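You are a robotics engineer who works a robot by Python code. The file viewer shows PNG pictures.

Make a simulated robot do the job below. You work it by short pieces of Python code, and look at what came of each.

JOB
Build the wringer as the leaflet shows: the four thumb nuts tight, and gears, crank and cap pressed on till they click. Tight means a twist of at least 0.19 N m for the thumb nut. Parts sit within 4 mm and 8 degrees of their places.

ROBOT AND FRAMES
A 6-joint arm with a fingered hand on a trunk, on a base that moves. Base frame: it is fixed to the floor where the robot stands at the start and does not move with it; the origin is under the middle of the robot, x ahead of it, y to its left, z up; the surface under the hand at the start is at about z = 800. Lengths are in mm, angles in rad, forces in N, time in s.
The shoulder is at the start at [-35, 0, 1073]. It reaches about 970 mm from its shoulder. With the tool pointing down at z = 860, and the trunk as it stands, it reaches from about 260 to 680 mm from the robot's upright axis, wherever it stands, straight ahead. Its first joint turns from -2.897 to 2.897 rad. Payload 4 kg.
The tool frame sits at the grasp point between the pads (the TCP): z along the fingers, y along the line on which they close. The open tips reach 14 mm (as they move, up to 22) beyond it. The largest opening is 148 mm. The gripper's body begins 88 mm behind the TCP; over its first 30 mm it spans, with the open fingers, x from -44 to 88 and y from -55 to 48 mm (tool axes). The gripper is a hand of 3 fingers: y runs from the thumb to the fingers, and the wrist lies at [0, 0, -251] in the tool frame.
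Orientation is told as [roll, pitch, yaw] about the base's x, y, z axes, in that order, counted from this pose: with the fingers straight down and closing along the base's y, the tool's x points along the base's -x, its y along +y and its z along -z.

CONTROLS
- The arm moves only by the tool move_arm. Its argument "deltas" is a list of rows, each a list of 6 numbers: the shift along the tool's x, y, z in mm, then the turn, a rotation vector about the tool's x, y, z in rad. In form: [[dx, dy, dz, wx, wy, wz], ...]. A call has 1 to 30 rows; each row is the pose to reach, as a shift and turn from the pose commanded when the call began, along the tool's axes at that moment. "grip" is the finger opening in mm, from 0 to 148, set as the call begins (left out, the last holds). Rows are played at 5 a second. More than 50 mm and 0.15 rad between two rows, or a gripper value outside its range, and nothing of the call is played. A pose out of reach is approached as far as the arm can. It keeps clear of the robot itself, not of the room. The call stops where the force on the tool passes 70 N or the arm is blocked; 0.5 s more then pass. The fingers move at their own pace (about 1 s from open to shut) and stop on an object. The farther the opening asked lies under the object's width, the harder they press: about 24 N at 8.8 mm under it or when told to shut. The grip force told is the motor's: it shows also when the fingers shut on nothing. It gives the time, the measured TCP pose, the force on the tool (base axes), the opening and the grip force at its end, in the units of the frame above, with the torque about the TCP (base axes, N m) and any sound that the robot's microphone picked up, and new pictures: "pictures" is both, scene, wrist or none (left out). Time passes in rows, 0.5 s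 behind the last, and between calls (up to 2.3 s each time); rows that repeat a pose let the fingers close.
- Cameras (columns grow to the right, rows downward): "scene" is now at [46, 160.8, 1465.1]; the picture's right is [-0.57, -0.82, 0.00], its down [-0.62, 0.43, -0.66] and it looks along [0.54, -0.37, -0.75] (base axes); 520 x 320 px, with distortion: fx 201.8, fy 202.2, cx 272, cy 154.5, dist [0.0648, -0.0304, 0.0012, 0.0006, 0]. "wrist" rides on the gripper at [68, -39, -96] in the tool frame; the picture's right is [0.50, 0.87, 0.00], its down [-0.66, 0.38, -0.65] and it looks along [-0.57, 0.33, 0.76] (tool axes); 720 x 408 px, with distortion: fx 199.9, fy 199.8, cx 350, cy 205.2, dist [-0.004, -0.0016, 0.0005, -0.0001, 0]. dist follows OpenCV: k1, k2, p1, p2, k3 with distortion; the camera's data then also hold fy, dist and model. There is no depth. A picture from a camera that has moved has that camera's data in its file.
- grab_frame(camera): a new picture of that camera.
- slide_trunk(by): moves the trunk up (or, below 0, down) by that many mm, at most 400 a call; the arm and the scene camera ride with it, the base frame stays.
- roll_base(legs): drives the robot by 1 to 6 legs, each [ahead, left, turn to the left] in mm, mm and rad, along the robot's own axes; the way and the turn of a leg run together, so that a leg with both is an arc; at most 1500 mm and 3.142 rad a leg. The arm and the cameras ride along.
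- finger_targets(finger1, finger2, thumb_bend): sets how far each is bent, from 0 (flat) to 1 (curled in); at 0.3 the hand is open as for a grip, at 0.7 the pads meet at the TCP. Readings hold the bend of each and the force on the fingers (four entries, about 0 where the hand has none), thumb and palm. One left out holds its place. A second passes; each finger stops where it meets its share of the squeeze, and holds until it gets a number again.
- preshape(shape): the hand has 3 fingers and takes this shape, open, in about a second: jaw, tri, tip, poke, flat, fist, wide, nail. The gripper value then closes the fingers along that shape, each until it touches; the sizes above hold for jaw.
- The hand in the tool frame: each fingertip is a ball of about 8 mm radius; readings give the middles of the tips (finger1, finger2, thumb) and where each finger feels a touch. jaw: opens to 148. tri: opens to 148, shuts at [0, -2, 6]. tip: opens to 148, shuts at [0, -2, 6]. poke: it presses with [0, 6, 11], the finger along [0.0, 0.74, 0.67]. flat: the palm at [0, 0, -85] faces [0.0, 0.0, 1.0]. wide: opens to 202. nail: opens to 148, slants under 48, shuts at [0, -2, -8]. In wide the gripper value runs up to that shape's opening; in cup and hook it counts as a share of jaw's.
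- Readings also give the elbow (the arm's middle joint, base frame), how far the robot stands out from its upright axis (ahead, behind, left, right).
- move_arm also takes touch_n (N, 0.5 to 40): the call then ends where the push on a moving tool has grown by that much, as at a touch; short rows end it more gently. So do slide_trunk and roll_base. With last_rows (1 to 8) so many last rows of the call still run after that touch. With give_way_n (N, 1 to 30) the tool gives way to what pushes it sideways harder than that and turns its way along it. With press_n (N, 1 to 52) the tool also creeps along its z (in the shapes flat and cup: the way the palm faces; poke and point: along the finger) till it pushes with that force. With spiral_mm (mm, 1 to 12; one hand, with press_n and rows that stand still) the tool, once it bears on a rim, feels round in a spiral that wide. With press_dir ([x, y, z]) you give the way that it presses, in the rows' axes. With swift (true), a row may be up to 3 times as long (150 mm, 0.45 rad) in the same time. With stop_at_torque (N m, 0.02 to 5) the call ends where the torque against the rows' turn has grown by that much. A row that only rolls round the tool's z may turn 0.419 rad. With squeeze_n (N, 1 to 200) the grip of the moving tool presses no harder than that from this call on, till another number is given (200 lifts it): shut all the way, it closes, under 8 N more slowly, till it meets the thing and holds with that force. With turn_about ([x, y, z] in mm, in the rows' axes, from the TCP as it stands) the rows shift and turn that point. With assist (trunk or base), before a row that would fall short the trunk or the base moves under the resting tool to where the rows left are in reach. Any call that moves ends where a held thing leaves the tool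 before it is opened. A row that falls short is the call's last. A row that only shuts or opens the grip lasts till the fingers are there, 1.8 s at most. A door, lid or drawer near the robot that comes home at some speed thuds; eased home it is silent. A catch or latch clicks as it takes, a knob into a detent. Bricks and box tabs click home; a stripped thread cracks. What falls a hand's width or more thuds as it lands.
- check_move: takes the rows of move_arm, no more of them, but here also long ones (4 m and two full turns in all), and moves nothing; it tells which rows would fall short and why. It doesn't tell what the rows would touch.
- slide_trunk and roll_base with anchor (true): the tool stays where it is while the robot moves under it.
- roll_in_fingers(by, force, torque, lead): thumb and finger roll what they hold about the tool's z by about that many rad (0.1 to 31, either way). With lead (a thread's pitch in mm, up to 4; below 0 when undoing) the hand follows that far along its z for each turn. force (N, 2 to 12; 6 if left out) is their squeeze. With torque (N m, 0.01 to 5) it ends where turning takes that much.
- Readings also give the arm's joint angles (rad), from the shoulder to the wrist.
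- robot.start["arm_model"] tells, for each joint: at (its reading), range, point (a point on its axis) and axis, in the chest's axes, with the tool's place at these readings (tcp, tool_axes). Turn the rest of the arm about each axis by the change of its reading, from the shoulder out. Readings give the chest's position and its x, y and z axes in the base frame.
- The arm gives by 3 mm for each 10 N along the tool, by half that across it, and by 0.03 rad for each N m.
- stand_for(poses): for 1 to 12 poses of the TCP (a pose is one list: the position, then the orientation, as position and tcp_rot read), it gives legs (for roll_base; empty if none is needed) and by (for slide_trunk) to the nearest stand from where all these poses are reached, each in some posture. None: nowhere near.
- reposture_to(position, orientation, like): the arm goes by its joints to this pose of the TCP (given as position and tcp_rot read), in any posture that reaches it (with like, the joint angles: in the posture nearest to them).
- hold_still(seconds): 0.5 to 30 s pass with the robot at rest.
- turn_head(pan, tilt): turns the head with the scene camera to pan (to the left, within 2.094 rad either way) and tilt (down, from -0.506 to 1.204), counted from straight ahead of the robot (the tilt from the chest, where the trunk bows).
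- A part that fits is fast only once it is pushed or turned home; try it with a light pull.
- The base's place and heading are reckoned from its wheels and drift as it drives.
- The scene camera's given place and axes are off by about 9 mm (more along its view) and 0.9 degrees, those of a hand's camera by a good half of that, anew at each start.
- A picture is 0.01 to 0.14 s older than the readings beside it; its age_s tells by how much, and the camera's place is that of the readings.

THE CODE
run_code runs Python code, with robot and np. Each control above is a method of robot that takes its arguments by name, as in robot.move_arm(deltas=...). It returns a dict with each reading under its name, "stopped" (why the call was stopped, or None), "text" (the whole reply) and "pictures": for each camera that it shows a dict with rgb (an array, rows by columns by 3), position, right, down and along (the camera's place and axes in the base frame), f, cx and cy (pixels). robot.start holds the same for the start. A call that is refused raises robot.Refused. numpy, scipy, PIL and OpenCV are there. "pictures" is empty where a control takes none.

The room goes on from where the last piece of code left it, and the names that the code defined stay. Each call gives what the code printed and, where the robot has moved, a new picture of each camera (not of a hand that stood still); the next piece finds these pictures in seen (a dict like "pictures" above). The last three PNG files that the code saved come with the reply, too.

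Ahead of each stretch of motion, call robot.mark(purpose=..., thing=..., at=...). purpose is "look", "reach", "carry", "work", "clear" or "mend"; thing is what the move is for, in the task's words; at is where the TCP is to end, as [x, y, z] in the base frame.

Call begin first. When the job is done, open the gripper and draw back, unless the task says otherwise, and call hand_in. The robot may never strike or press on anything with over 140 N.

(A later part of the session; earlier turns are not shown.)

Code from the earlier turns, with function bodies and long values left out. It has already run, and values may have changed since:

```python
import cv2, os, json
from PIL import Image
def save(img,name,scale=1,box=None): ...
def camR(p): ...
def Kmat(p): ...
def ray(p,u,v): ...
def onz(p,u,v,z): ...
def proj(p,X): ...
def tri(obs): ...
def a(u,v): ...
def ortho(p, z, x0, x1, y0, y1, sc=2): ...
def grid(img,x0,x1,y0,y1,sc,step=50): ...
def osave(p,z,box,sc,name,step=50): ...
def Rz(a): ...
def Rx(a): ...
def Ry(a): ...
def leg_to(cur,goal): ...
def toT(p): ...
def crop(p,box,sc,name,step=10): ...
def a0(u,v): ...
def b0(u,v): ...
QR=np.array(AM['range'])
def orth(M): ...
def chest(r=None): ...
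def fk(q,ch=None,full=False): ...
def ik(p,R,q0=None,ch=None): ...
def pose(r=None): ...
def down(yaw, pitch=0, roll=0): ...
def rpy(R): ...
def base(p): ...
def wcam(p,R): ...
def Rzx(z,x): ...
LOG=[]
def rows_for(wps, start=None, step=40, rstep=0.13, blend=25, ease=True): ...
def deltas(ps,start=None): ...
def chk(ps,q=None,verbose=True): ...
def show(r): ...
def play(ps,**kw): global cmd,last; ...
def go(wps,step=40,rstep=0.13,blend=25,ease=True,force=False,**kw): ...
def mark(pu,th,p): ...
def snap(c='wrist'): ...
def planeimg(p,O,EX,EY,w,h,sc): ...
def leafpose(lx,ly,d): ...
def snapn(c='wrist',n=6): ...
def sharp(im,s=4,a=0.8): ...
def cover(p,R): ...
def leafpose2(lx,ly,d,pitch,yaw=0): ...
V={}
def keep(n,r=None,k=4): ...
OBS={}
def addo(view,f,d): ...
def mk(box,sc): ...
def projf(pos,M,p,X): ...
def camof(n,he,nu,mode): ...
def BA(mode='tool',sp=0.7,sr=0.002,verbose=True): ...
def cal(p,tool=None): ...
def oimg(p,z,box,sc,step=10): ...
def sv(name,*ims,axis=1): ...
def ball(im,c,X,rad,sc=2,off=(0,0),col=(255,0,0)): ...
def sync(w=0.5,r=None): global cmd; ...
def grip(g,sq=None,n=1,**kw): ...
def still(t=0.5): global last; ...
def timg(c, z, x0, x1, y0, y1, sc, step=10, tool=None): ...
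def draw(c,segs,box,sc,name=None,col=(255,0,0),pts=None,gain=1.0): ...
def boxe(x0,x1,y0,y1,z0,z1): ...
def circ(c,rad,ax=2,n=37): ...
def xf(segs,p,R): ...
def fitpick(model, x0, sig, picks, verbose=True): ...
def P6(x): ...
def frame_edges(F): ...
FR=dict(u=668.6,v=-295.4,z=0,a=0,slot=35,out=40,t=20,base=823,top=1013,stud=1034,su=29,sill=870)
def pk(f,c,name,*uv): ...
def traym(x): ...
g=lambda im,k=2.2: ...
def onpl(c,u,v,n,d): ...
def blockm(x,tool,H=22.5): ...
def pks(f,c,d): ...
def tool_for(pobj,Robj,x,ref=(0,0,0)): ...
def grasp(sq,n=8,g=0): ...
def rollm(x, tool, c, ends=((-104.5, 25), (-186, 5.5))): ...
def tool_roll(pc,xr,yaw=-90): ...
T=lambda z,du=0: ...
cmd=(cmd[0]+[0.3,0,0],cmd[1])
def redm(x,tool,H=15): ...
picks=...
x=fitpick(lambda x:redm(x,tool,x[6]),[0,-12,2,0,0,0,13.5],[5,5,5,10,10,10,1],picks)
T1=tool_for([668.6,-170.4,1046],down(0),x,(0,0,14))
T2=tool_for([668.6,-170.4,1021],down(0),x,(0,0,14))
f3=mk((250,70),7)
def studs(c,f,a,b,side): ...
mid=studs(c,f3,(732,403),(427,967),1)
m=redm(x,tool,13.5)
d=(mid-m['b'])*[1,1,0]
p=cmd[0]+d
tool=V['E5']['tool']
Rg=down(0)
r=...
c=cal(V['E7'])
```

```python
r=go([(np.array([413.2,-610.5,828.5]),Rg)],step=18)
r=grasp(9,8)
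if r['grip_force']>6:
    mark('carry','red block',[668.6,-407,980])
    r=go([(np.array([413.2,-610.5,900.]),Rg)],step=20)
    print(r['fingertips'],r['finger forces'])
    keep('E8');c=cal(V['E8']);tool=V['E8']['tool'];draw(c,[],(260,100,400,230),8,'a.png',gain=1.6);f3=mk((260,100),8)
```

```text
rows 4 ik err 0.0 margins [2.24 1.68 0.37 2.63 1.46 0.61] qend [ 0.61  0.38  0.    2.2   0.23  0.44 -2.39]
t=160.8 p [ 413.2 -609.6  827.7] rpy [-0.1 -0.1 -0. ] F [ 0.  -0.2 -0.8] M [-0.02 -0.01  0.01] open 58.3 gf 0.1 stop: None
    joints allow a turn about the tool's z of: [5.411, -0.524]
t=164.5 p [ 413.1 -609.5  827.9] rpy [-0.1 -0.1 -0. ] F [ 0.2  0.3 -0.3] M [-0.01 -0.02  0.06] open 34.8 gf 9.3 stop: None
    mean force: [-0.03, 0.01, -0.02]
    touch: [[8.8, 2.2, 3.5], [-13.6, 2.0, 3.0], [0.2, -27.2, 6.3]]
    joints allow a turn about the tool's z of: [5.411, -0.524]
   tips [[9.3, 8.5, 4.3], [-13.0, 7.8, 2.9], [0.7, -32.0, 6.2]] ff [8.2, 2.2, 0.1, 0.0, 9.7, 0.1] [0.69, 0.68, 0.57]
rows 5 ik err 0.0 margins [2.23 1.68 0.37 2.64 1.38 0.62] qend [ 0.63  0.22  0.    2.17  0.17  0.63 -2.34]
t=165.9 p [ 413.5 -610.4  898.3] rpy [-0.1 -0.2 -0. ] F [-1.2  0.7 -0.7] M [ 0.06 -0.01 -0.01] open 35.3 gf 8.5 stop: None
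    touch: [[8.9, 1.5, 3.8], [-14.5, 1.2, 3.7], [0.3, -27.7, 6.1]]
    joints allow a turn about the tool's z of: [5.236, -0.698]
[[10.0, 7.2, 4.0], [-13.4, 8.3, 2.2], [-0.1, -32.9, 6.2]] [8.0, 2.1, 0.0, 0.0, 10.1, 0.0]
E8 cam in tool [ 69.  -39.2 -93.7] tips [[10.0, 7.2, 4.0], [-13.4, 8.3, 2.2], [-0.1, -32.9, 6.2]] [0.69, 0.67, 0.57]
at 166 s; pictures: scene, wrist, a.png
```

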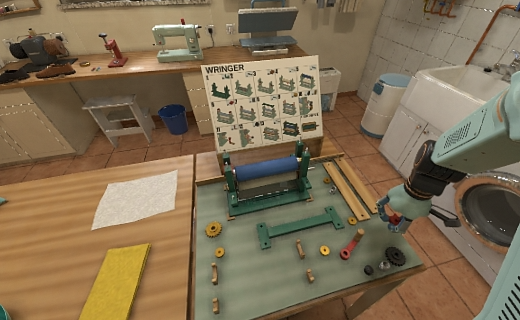

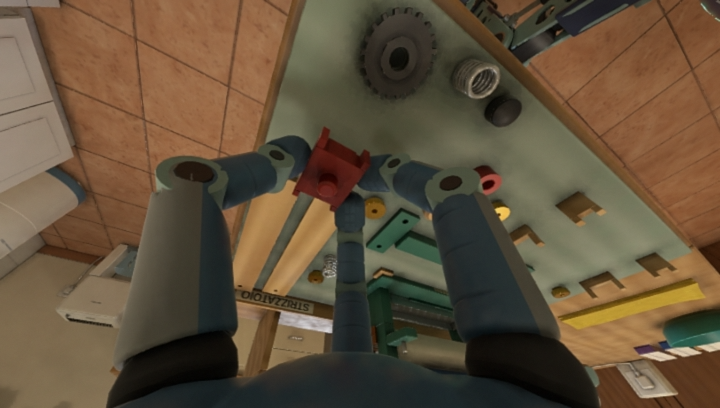

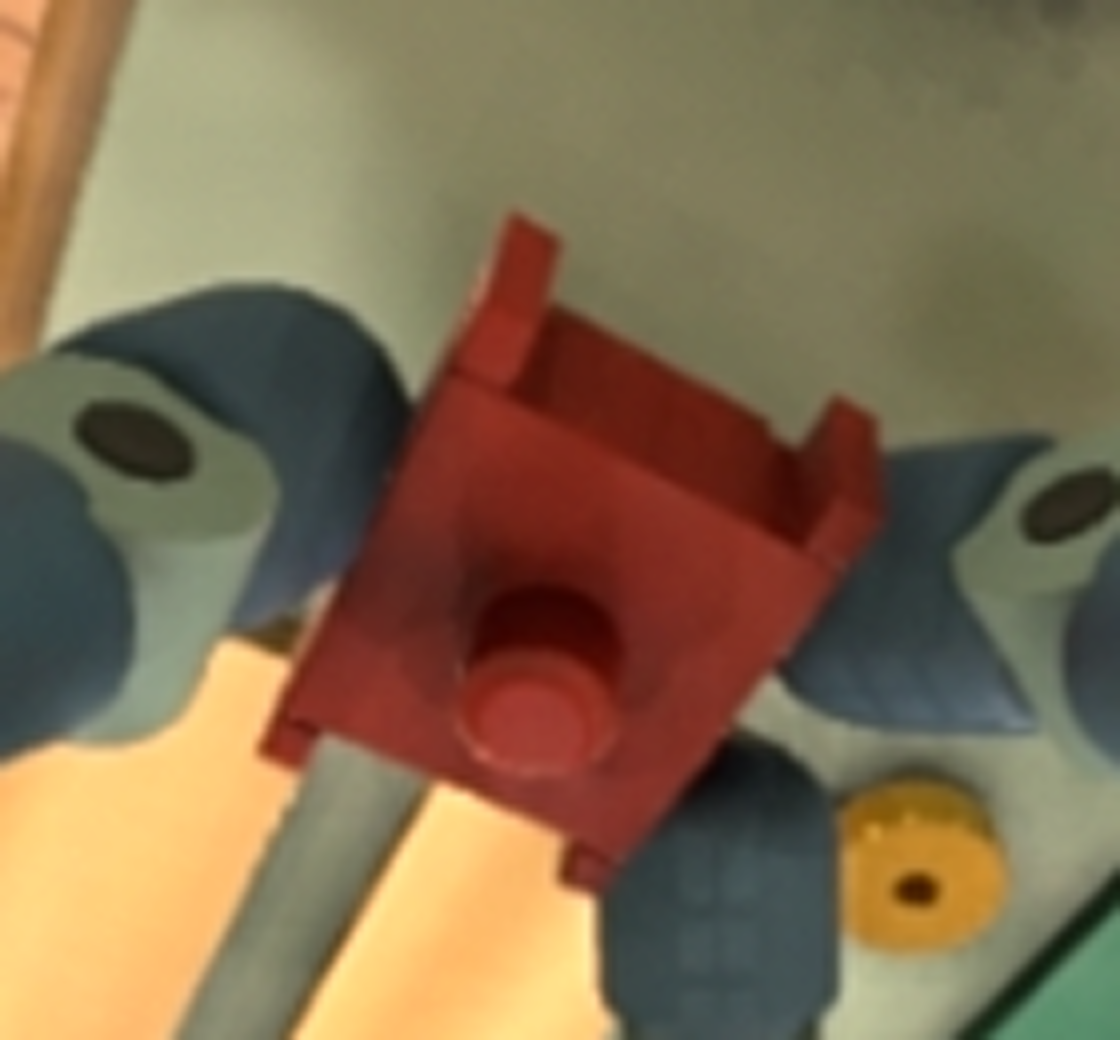

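```python
picks=pks(f3,c,dict(pto=(484,293),ptob=(514,208),ptib=(562,238),pfo=(888,521),pfi=(838,493),pfob=(878,418),pfib=(836,394),mfi=(557,880),mfo=(600,897),mto=(258,752),mti=(302,771),peg=(538,718)))
x=fitpick(lambda x:redm(x,tool,x[6]),[0,-12,2,0,0,0,13.3],[5,5,5,10,10,10,.5],picks)
T1=tool_for([668.3,-420.4,1046],down(0),x,(0,0,14));T2=tool_for([668.3,-420.4,1021],down(0),x,(0,0,14));print(T1[0],T2[0])
sync(.4)
r=go([(np.array([500,-545,1040.]),down(0)),(T1[0]+[-60,-45,6],T1[1]),T1,T2],blend=25,step=45)
sync(.4);print(r['fingertips'],r['finger forces'],r['bend'])
keep('E9');c=cal(V['E9']);tool=V['E9']['tool']
draw(c,redm(x,tool,13.5)['all']+frame_edges(FR),(250,70,410,250),7,'a.png',gain=1.3);f3=mk((250,70),7)
draw(c,redm([0,0,0,0,0,0],(np.array([668,-170.4,979]),down(0)),13.5)['all'],(470,190,640,310),7,'b.png',gain=1.3)
```

```text
x [ -1.39 -12.64   0.18  -1.52   2.58   0.87  13.29] 
sd [0.26 0.14 0.46 0.67 0.58 0.29 0.34] 
res [ 0.2  0.3  0.2  0.3  0.2 -0.  -0.3 -0.8  0.2 -0.4  0.1 -0.1  0.1 -0.1  0.  -0.  -0.4 -0.  -0.  -0.   0.1 -0.  -0.6  0.9]
[ 666.716 -407.779 1059.78 ] [ 666.716 -407.779 1034.78 ]
rows 11 ik err 0.0 margins [2.26 1.55 0.42 2.71 0.79 0.71] qend [ 0.03  0.39  0.    1.37 -0.02  1.17 -1.61]
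t=168.4 p [ 668.5 -407.9 1035.9] rpy [-1.2 -2.5  0.9] F [-0.7  0.3 -1.1] M [ 0.01  0.02 -0.02] open 35.1 gf 8.9 stop: None
    touch: [[9.1, 2.2, 3.5], [-15.6, 1.0, 4.2], [0.4, -28.3, 5.9]]
    joints allow a turn about the tool's z of: [4.538, -1.396]
[[10.0, 7.2, 4.0], [-15.1, 6.3, 4.2], [-0.1, -32.9, 6.2]] [7.1, 2.7, 0.0, 0.0, 9.7, 0.1] [0.69, 0.66, 0.57]
E9 cam in tool [ 68.8 -39.2 -95.5] tips [[10.0, 7.2, 4.0], [-15.1, 6.3, 4.2], [-0.1, -32.9, 6.2]] [0.69, 0.66, 0.57]
at 168 s; pictures: scene, wrist, a.png, b.png
```

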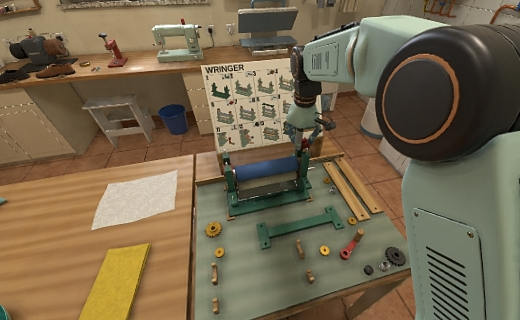

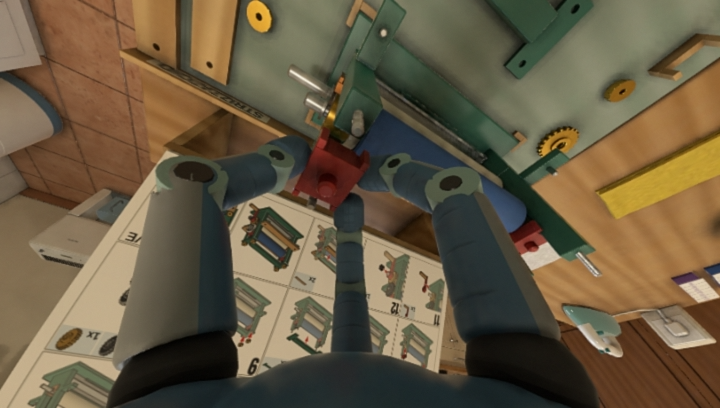

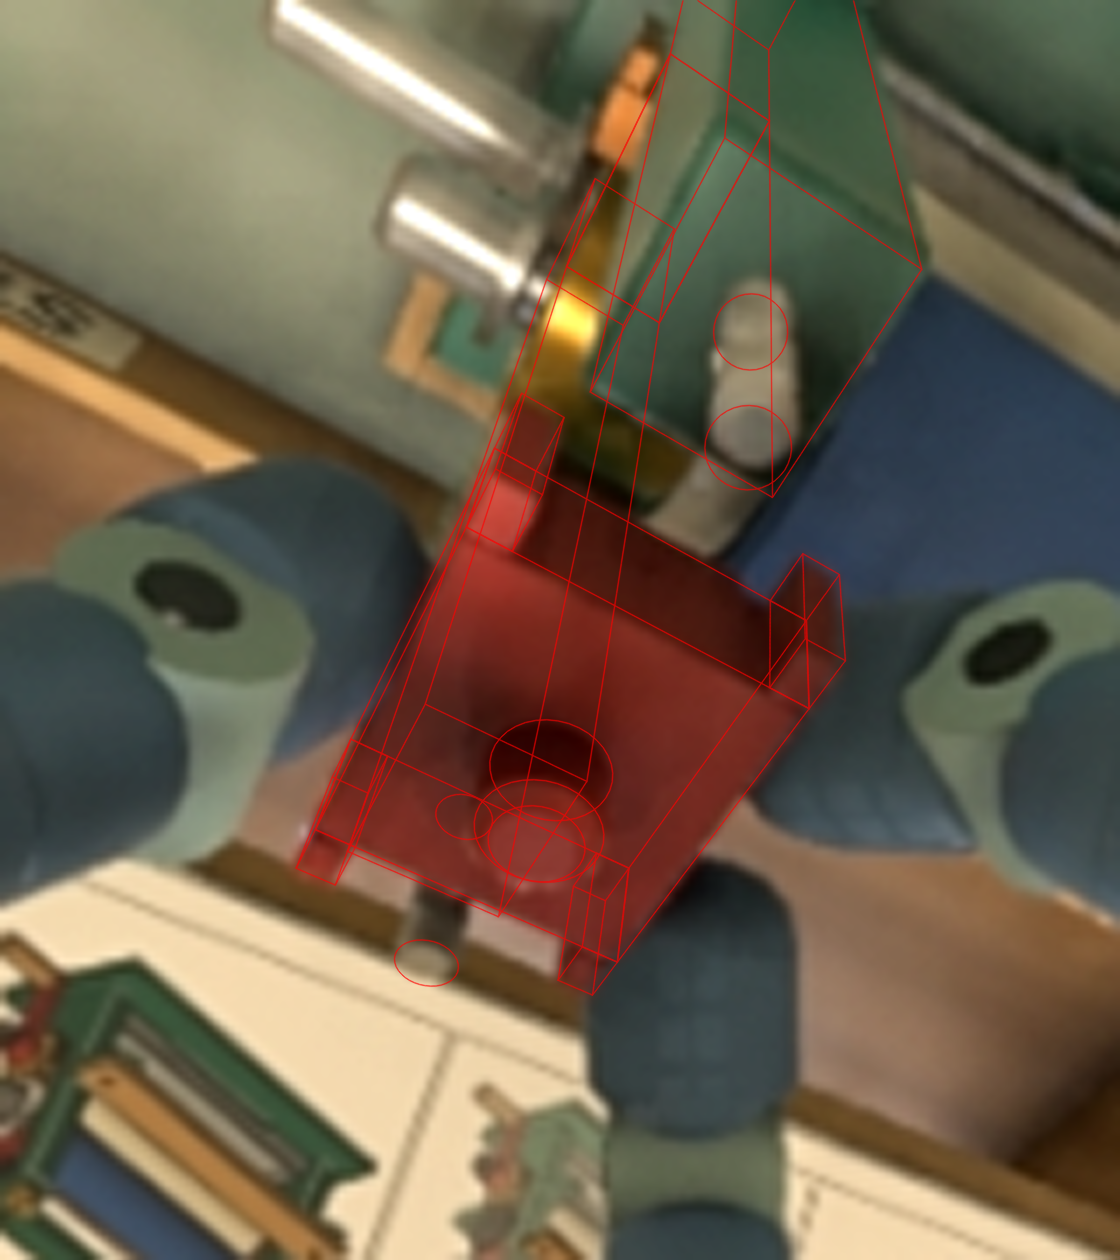

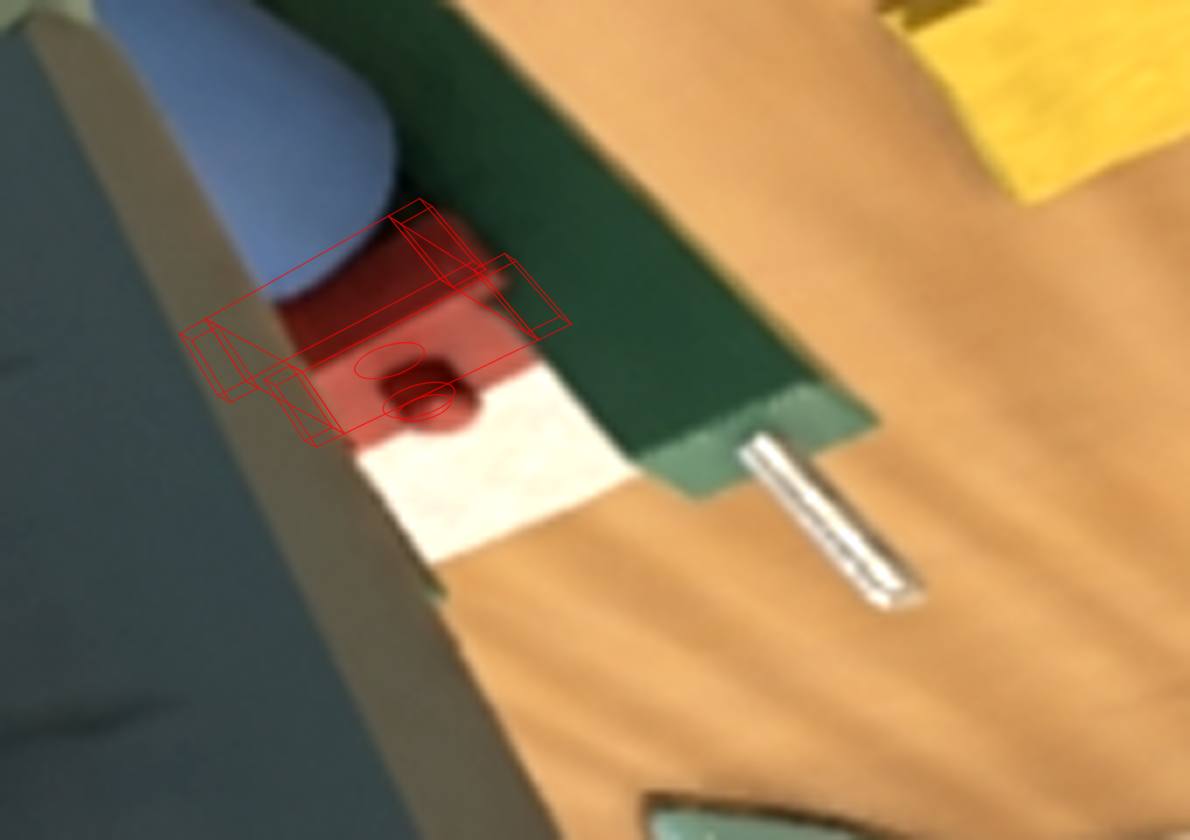

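```python
addo('E9',mk((470,190),7),dict(stFL=(903,600),pegL=(443,412)))
addo('E6',mk((280,40),8),dict(stFL=(594,623),stBL=(285,1210),pegL=(465,755),pinFL=(765,12)))
addo('E9',f3,dict(stFR=(754,435),stBR=(425,963)))
mid=studs(c,f3,(754,435),(425,963),1)
m=redm(x,tool,13.5);d=(mid-m['b'])*[1,1,0];print(m['b'],d)
p=cmd[0]+d
mark('carry','red block',[p[0],p[1],985])
r=go([(p+[0,0,-4],cmd[1]),(np.array([p[0],p[1],984.]),cmd[1])],step=5,blend=2,ease=False,touch_n=2.5)
print(r['fingertips'],r['finger forces'])
keep('E10');c=cal(V['E10']);tool=V['E10']['tool'];zb=redm(x,tool,13.5)['b'];print(zb)
if zb[2]<980:
    mark('clear','red block',[p[0],p[1],1060])
    r=play([(cmd[0]+[0,0,1.5],cmd[1])]*2,grip=58)
    r=go([(cmd[0]+[0,0,66],cmd[1])],step=25)
    sync(.6);keep('E11');c=cal(V['E11'])
    draw(c,[],(260,40,420,200),7,'a.png',gain=1.4)
```

```text
studs [ 638.7 -420.4 1033.6] [ 698.1 -420.4 1033.6]
[ 670.044 -420.402 1022.544] [-1.65  -0.004  0.   ]
rows 11 ik err 0.0 margins [2.83 1.63 1.11 2.84 0.85 1.39] qend [ 0.03  0.43  0.    1.45 -0.02  1.04 -1.61]
t=171.3 p [ 664.8 -405.8  987.1] rpy [-1.3 -2.6  0.9] F [-0.5 -0.3 -1.2] M [ 0.01 -0.01 -0.01] open 35.0 gf 8.6 stop: stopped in row 11: the force on the tool changed by as much as was asked; the commanded pose now lies on the row's line, as far along as the tool got
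    touch: [[9.0, 2.0, 5.2], [-14.5, 1.0, 4.7], [0.2, -27.8, 6.3]]
    joints allow a turn about the tool's z of: [4.538, -1.396]
    stopped in row 11: the force on the tool changed by as much as was asked; the commanded pose now lies on the row's line, as far along as the tool got
[[7.4, 6.9, 4.3], [-15.9, 6.0, 3.2], [-0.1, -32.9, 6.2]] [6.8, 3.4, 0.1, 0.1, 9.9, 0.0]
E10 cam in tool [ 68.7 -41.5 -96. ] tips [[7.4, 6.9, 4.3], [-15.9, 6.0, 3.2], [-0.1, -32.9, 6.2]] [0.69, 0.66, 0.56]
[ 666.386 -418.371  973.771]
t=172.2 p [ 665.6 -406.7  989. ] rpy [-1.3 -2.6  0.9] F [ 0.3 -0.4  0.2] M [-0.01 -0.01  0.02] open 61.5 gf 0.0 stop: None
    joints allow a turn about the tool's z of: [4.538, -1.396]
rows 4 ik err 0.0 margins [2.83 1.65 1.13 2.84 0.79 1.39] qend [ 0.03  0.37  0.    1.34 -0.02  1.21 -1.61]
t=173.5 p [ 665.7 -408.2 1055.4] rpy [-1.3 -2.6  0.9] F [-0.1 -0.3  0.2] M [-0.01  0.02  0.01] open 57.2 gf 0.1 stop: None
    joints allow a turn about the tool's z of: [4.538, -1.396]
E11 cam in tool [ 70.3 -39.2 -96.6] tips [[32.4, 18.7, 6.4], [-31.2, 17.7, 5.6], [-0.5, -36.9, 5.9]] [0.54, 0.55, 0.54]
at 174 s; pictures: scene, wrist, a.png
```

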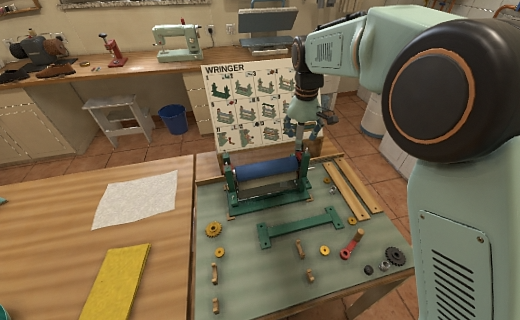

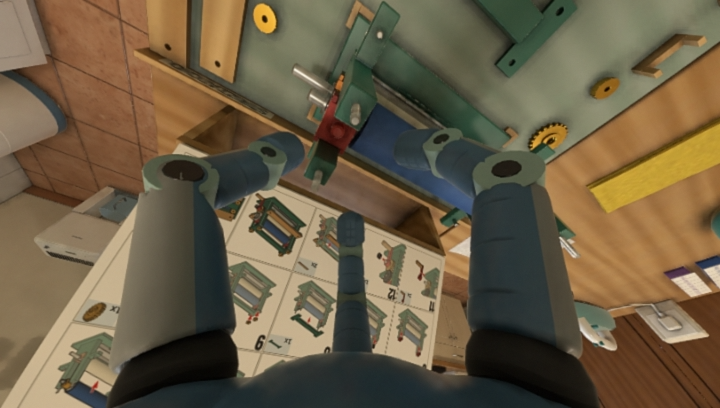

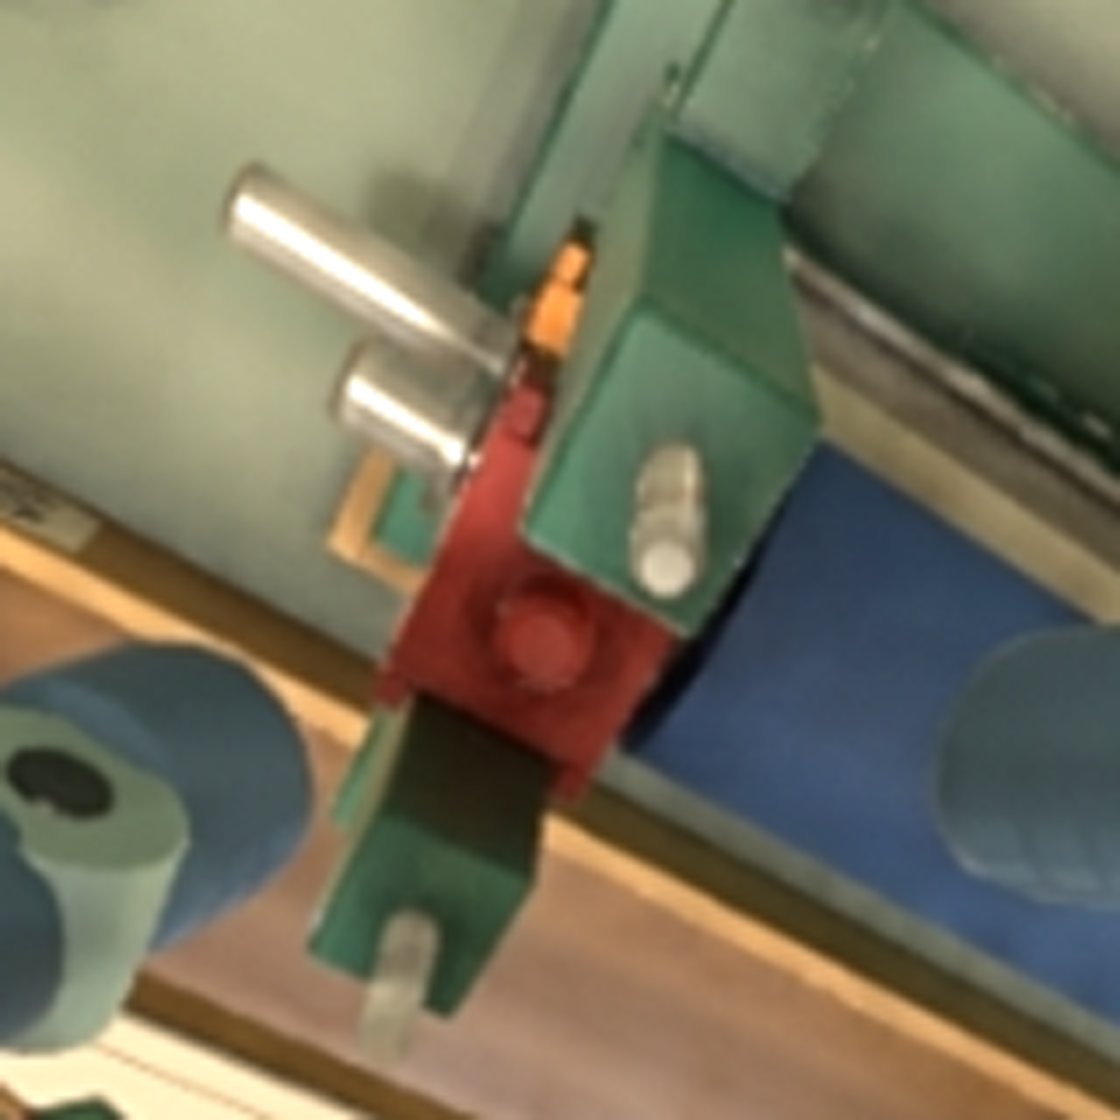

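```python
f3=mk((260,40),7)
addo('E11',f3,dict(stFR=(663,567),stBR=(382,1047),pegR=(539,648),pFRfo=(524,532),pFRfi=(687,640),pBRfo=(307,950),pBRfi=(449,1018)))
addo('E9',mk((470,190),7),dict(pFLfi=(635,465),pFLno=(882,422),pFLni=(808,380),pFLfo=(697,500)))
addo('E6',mk((280,40),8),dict(pFLfi=(434,610),pFLno=(768,468),pFLni=(560,338),pFLfo=(630,717)))
addo('E4',mk((250,70),7),dict(stFL=(732,403),stBL=(427,967),pFLni=(695,100),pFLno=(905,238),pFLfo=(765,480),pFLfi=(572,372)))
addo('A7',mk((200,170),6),dict(pFRfi=(305,538),pFRfo=(280,598),pBRfi=(658,642),pBRfo=(620,692)))
for k in('pinBR','pFRnr','pFRnl'): OBS.pop(k,None)
HE,CAM,PTS=BA('tool',sp=0.9,verbose=False)
for k,v in PTS.items():
    if k[0] in 'ps': print(k,v.round(1),end='; ')
c=CAM['E11'];w=(np.zeros(3),np.eye(3))
picks=pks(f3,c,dict(mto=(370,697),mfo=(575,806),peg=(539,648),pto=(512,380)))+[(c,'side',*f3(*q)[1:]) for q in((405,618),(460,500))]+[(c,'side2',*f3(*q)[1:]) for q in((660,675),(610,750))]
def mm(x):
    d=redm(x,(np.zeros(3),down(0)),13.3);d['side']=np.array([d['mto'],d['pto']]);d['side2']=np.array([d['mfo'],d['pfo']]);return d
xx=fitpick(mm,[-668.4,-420.4,-980,0,0,0],[3,3,8,3,3,3],picks)
c=CAM['E9']
rl=[circ((668.5,-295.4+d,947),rr,1) for d,rr in((104.5,25),(114,20))]
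draw(c,rl+redm([0,0,0,0,0,0],(np.array([668.3,-170.2,982]),down(0)),13.3)['all'],(480,185,570,265),13,'a.png',gain=1.5)
```

```text
tool cost 177 he [-8.24  4.95  0.63] [-0.009 -0.007  0.013] sd [0.45 0.51 1.04] [0.001 0.002 0.001]
spr1 [ 605.5 -538.   840. ]; pinFL [ 601.9 -170.4  923.3]; pinBL [ 735.1 -171.1  923.3]; stFL [ 638.7 -170.6 1035.1]; pinFR [ 603.  -421.2  923.6]; stFR [ 639.1 -420.7 1034.2]; stBR [ 698.6 -420.4 1032.8]; stBL [ 696.5 -170.6 1035.7]; s1N [ 487.9 -587.4  821.1]; s2N [ 500.7 -648.   820.5]; s2F [ 750.1 -648.4  821.6]; s1F [ 738.3 -587.1  820.8]; peg1 [ 412.4 -567.9  837.1]; peg2 [ 412.3 -622.7  837.6]; spr2 [ 332.9 -552.9  838. ]; pegL [ 667.8 -169.9  989.7]; pFRfo [ 650.6 -430.  1011.2]; pFRfi [ 651.2 -411.1 1011.4]; pBRfo [ 707.2 -430.3 1011.4]; pBRfi [ 707.  -411.4 1011.6]; pFLfi [ 649.8 -179.9 1012.3]; pFLno [ 627.8 -161.  1011.3]; pFLni [ 627.9 -180.  1010.6]; pFLfo [ 650.1 -161.  1011.6]; x [-666.92 -421.1  -984.51   -1.26    2.11   -1.14] 
sd [0.7  0.21 1.66 1.51 1.47 0.55] 
res [ 0.1  0.3  0.   0.  -0.1  0.2  0.4 -0.2 -0.2  0.   0.7  0.1]
at 174 s; pictures: a.png
```

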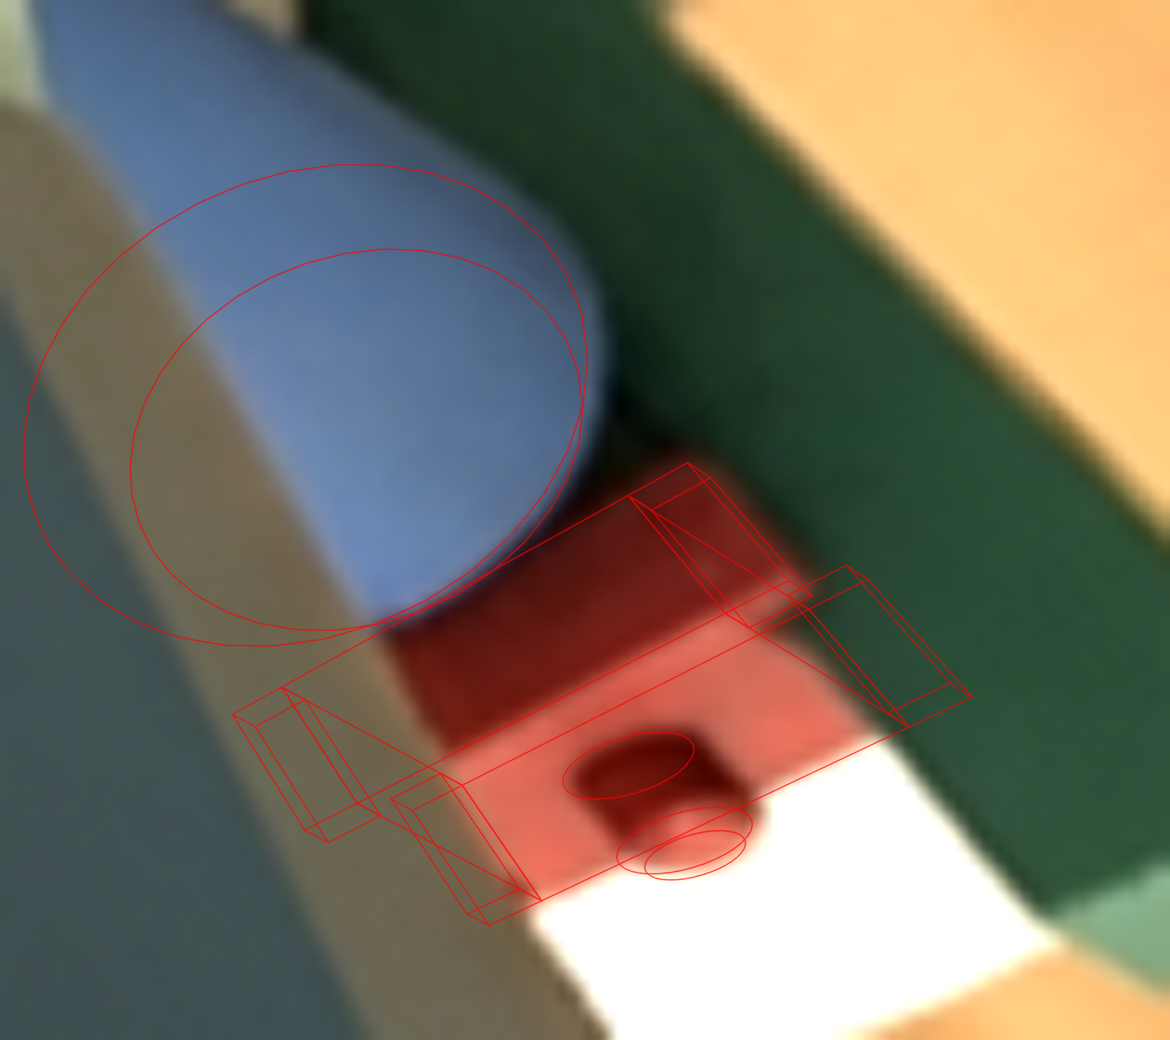

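```python
Rg=down(-35);sp=np.array([605.5,-538.,0])
pg=sp+13.3*Rg[:,1]+[0,0,840.5]
mark('reach','spring',pg)
r=go([(np.array([pg[0]+5,pg[1],1050.]),down(-25)),(pg+[0,0,35],Rg)],blend=30,step=40,grip=55,squeeze_n=5)
sync(.5);keep('F1');c=cal(V['F1'])
sv('a.png',oimg(c,839.5,(570,640,-575,-505),12,5),oimg(c,812,(570,640,-575,-505),12,5))
f3=crop(V['F1'],(260,70,420,230),7,'b.png')
```

```text
rows 9 ik err 0.0 margins [2.58 1.53 0.92 2.8  0.79 1.41] qend [ 0.27  0.53  0.    1.64  0.06  0.81 -1.28]
t=175.8 p [ 613.1 -526.1  874.8] rpy [ -0.1  -0.2 -34.9] F [ 0.8 -0.6 -0.4] M [-0.04 -0.02  0.  ] open 55.1 gf 0.0 stop: None
    joints allow a turn about the tool's z of: [4.189, -1.745]
F1 cam in tool [ 68.9 -41.1 -95.8] tips [[30.9, 18.9, 6.0], [-31.6, 17.0, 5.0], [0.1, -34.5, 5.9]] [0.55, 0.55, 0.55]
at 176 s; pictures: scene, wrist, a.png, b.png
```

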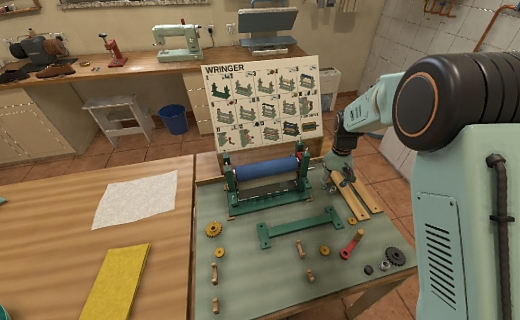

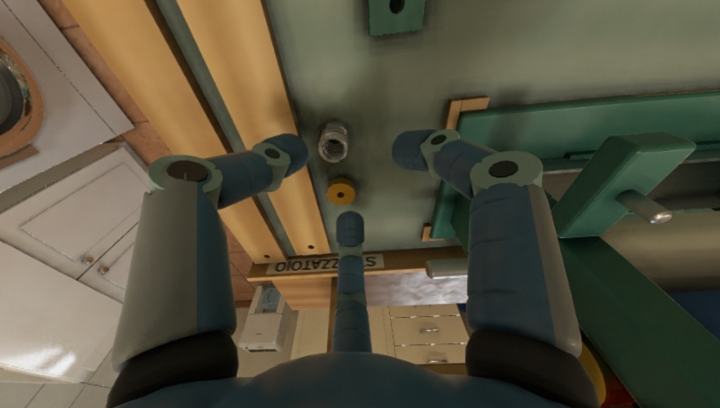

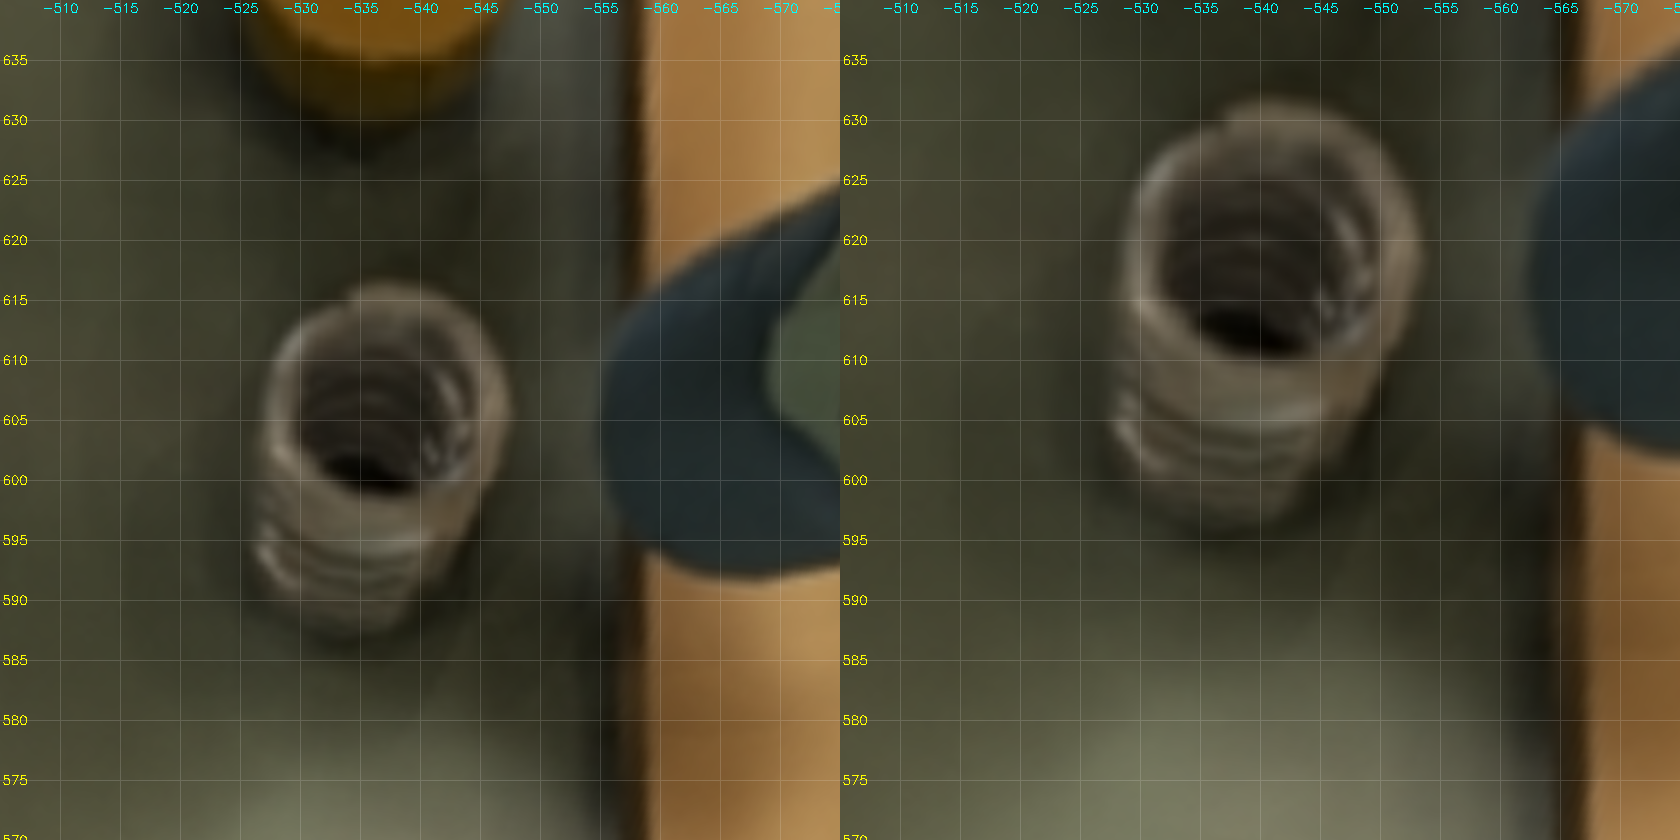

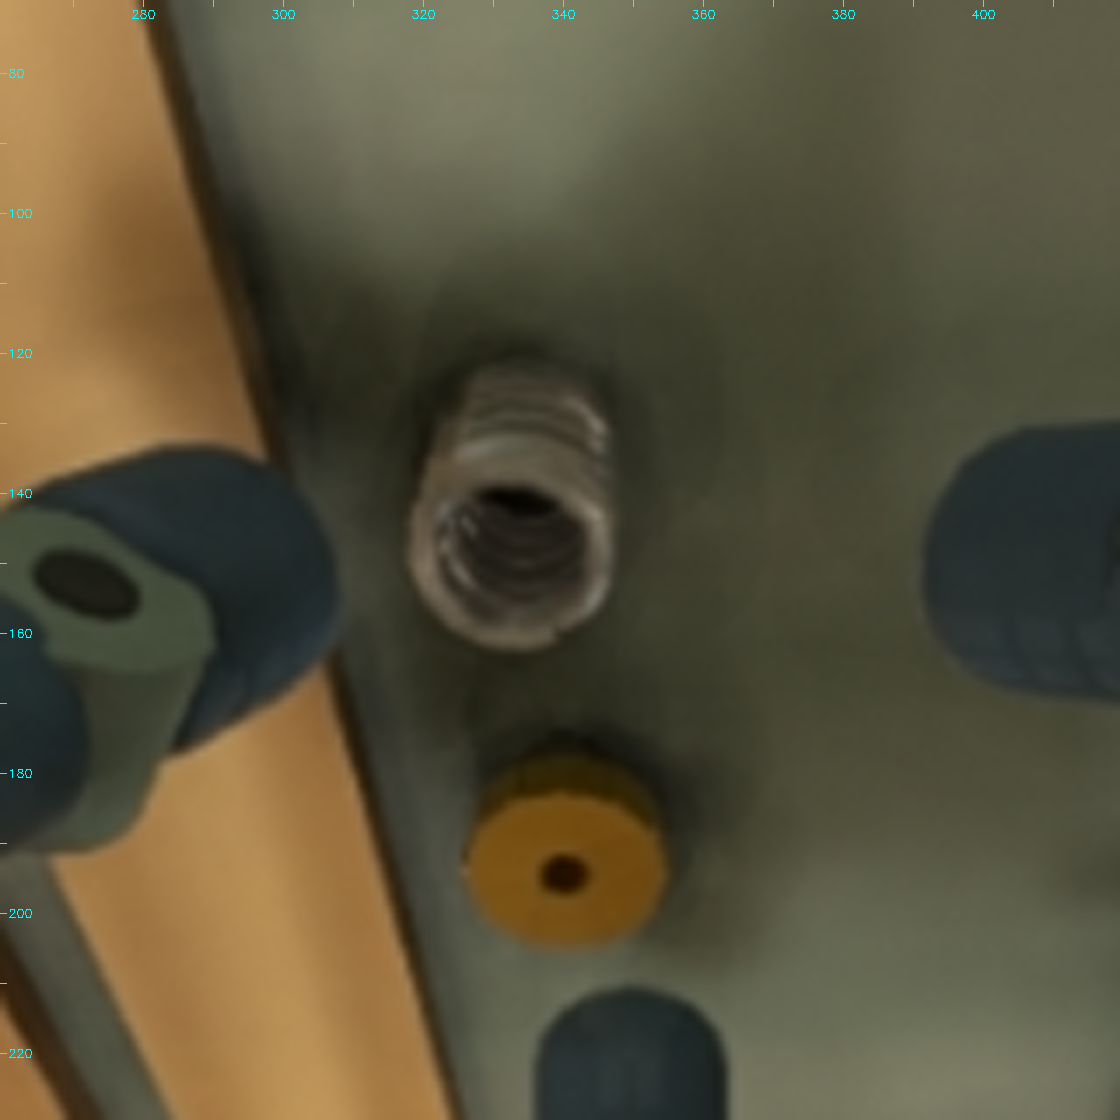

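```python
c=snapn('wrist',4);Image.fromarray(cv2.resize(c['rgb'],None,fx=2,fy=2,interpolation=cv2.INTER_CUBIC)).save('w.png')
s=snapn('scene',6);Image.fromarray(cv2.resize(s['rgb'],None,fx=2.6,fy=2.6,interpolation=cv2.INTER_CUBIC)).save('s.png')
print(list(V.keys()))
print(QR)
```

```text
['W0', 'W2', 'L1', 'L2', 'L3', 'A1', 'A2', 'S3', 'A3', 'A4', 'A5', 'A6', 'A7', 'A8', 'A9', 'A10', 'A11', 'A12', 'A13', 'B1', 'B2', 'B3', 'B4', 'B5', 'B6', 'B7', 'B8', 'B9', 'B10', 'C1', 'C2', 'C3', 'C4', 'C5', 'C6', 'D1', 'D2', 'D3', 'E1', 'E2', 'E3', 'E4', 'E5', 'E6', 'E7', 'E8', 'E9', 'E10', 'E11', 'F1']
[[-2.862  2.862]
 [-1.466  2.059]
 [ 0.     0.   ]
 [ 0.035  2.566]
 [-2.862  2.862]
 [-2.007  2.007]
 [-3.002  3.002]]
at 176 s; pictures: w.png, s.png
```

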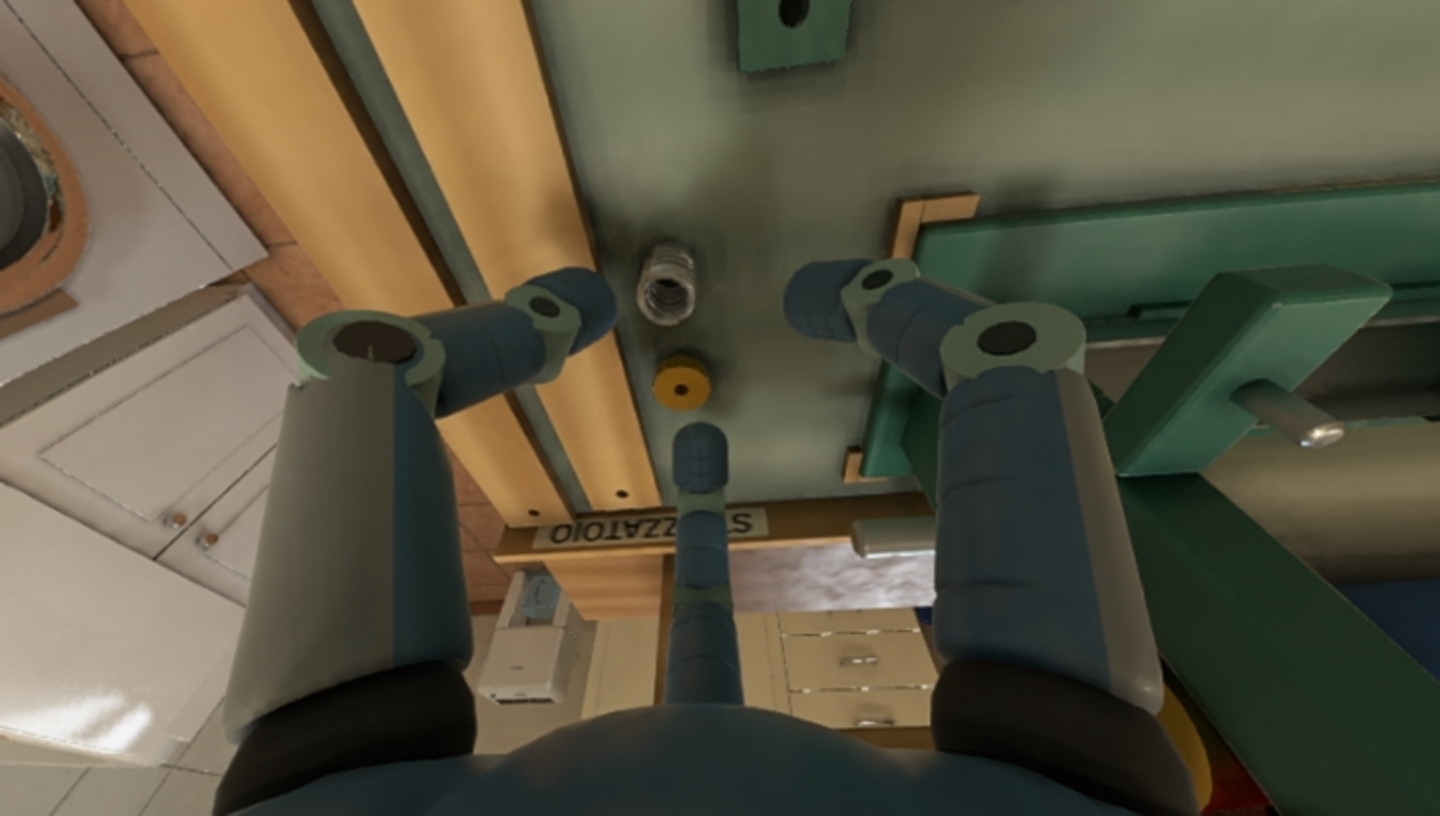

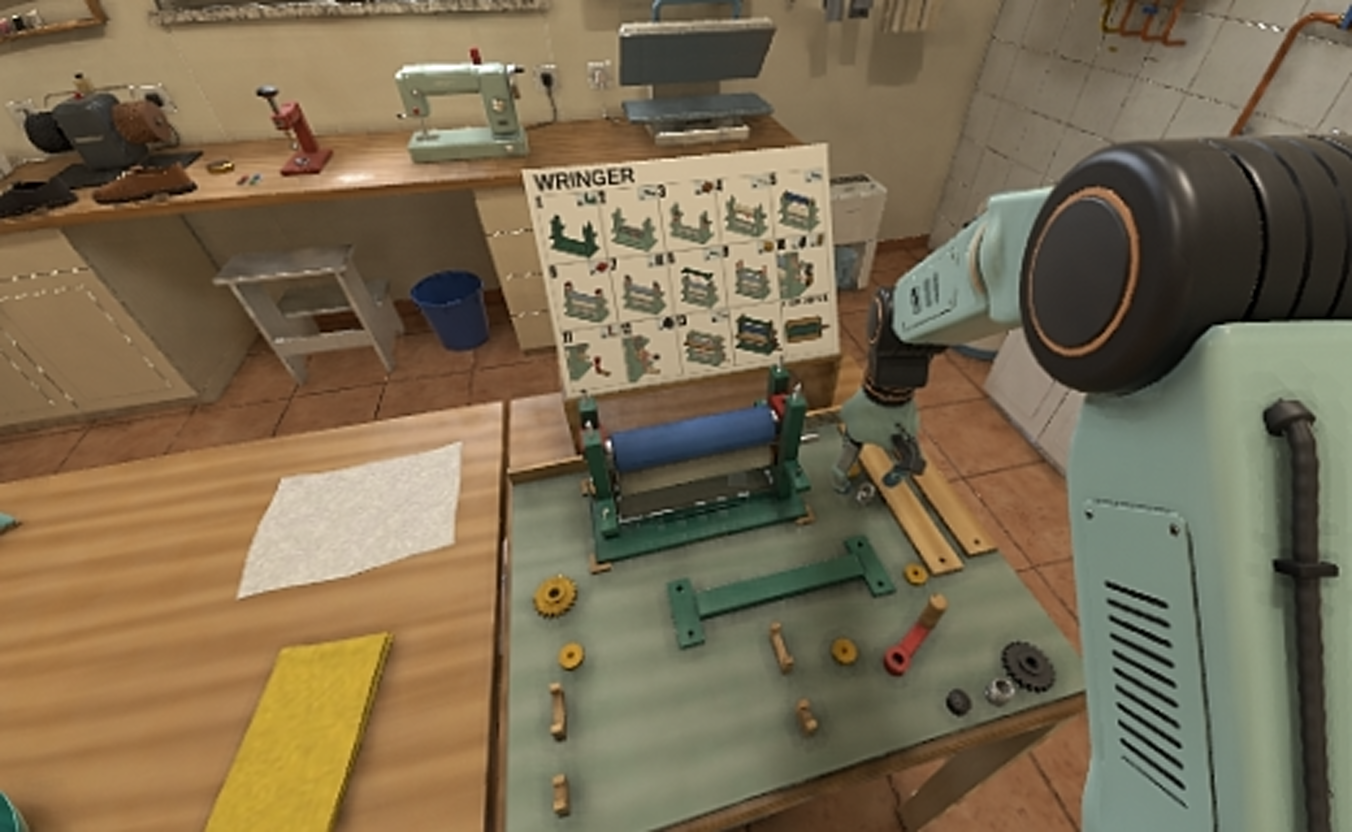

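```python
mark('reach','spring',pg)
r=go([(pg,Rg)],step=18)
keep('F2')
r=robot.finger_targets(finger1=.7,finger2=.7);last=r;LOG.append(r);show(r);print(r['fingertips'],r['finger forces'],r['bend'])
keep('F3')
sv('a.png',cv2.resize(V['F2']['rgb'][60:300,230:480],None,fx=3,fy=3,interpolation=cv2.INTER_CUBIC),cv2.resize(V['F3']['rgb'][60:300,230:480],None,fx=3,fy=3,interpolation=cv2.INTER_CUBIC))
```

```text
rows 2 ik err 0.0 margins [2.59 1.47 0.91 2.8  1.23 1.72] qend [ 0.27  0.59  0.    1.65  0.07  0.74 -1.28]
t=176.7 p [ 612.  -527.8  839.6] rpy [ -0.1  -0.2 -34.9] F [ 0.1 -0.  -0.1] M [-0.03  0.02  0.03] open 55.1 gf 0.1 stop: None
    joints allow a turn about the tool's z of: [4.189, -1.745]
F2 cam in tool [ 67.8 -39.8 -97.2] tips [[30.9, 18.9, 6.0], [-31.6, 17.0, 5.0], [0.1, -34.5, 5.9]] [0.55, 0.55, 0.55]
t=177.9 p [ 612.1 -527.8  839.7] rpy [ -0.1  -0.2 -34.9] F [ 0.8 -0.2 -0.4] M [0.02 0.01 0.  ] open 41.8 gf 0.1 stop: None
    mean force: [0.08, -0.16, 0.35]
[[27.2, 15.0, 7.9], [-25.9, 14.3, 7.4], [0.1, -34.5, 5.9]] [0.0, 0.0, 0.0, 0.0, 0.1, 0.1] [0.57, 0.58, 0.55]
F3 cam in tool [ 67.8 -39.8 -97.1] tips [[27.2, 15.0, 7.9], [-25.9, 14.3, 7.4], [0.1, -34.5, 5.9]] [0.57, 0.58, 0.55]
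at 178 s; pictures: scene, wrist, a.png
```

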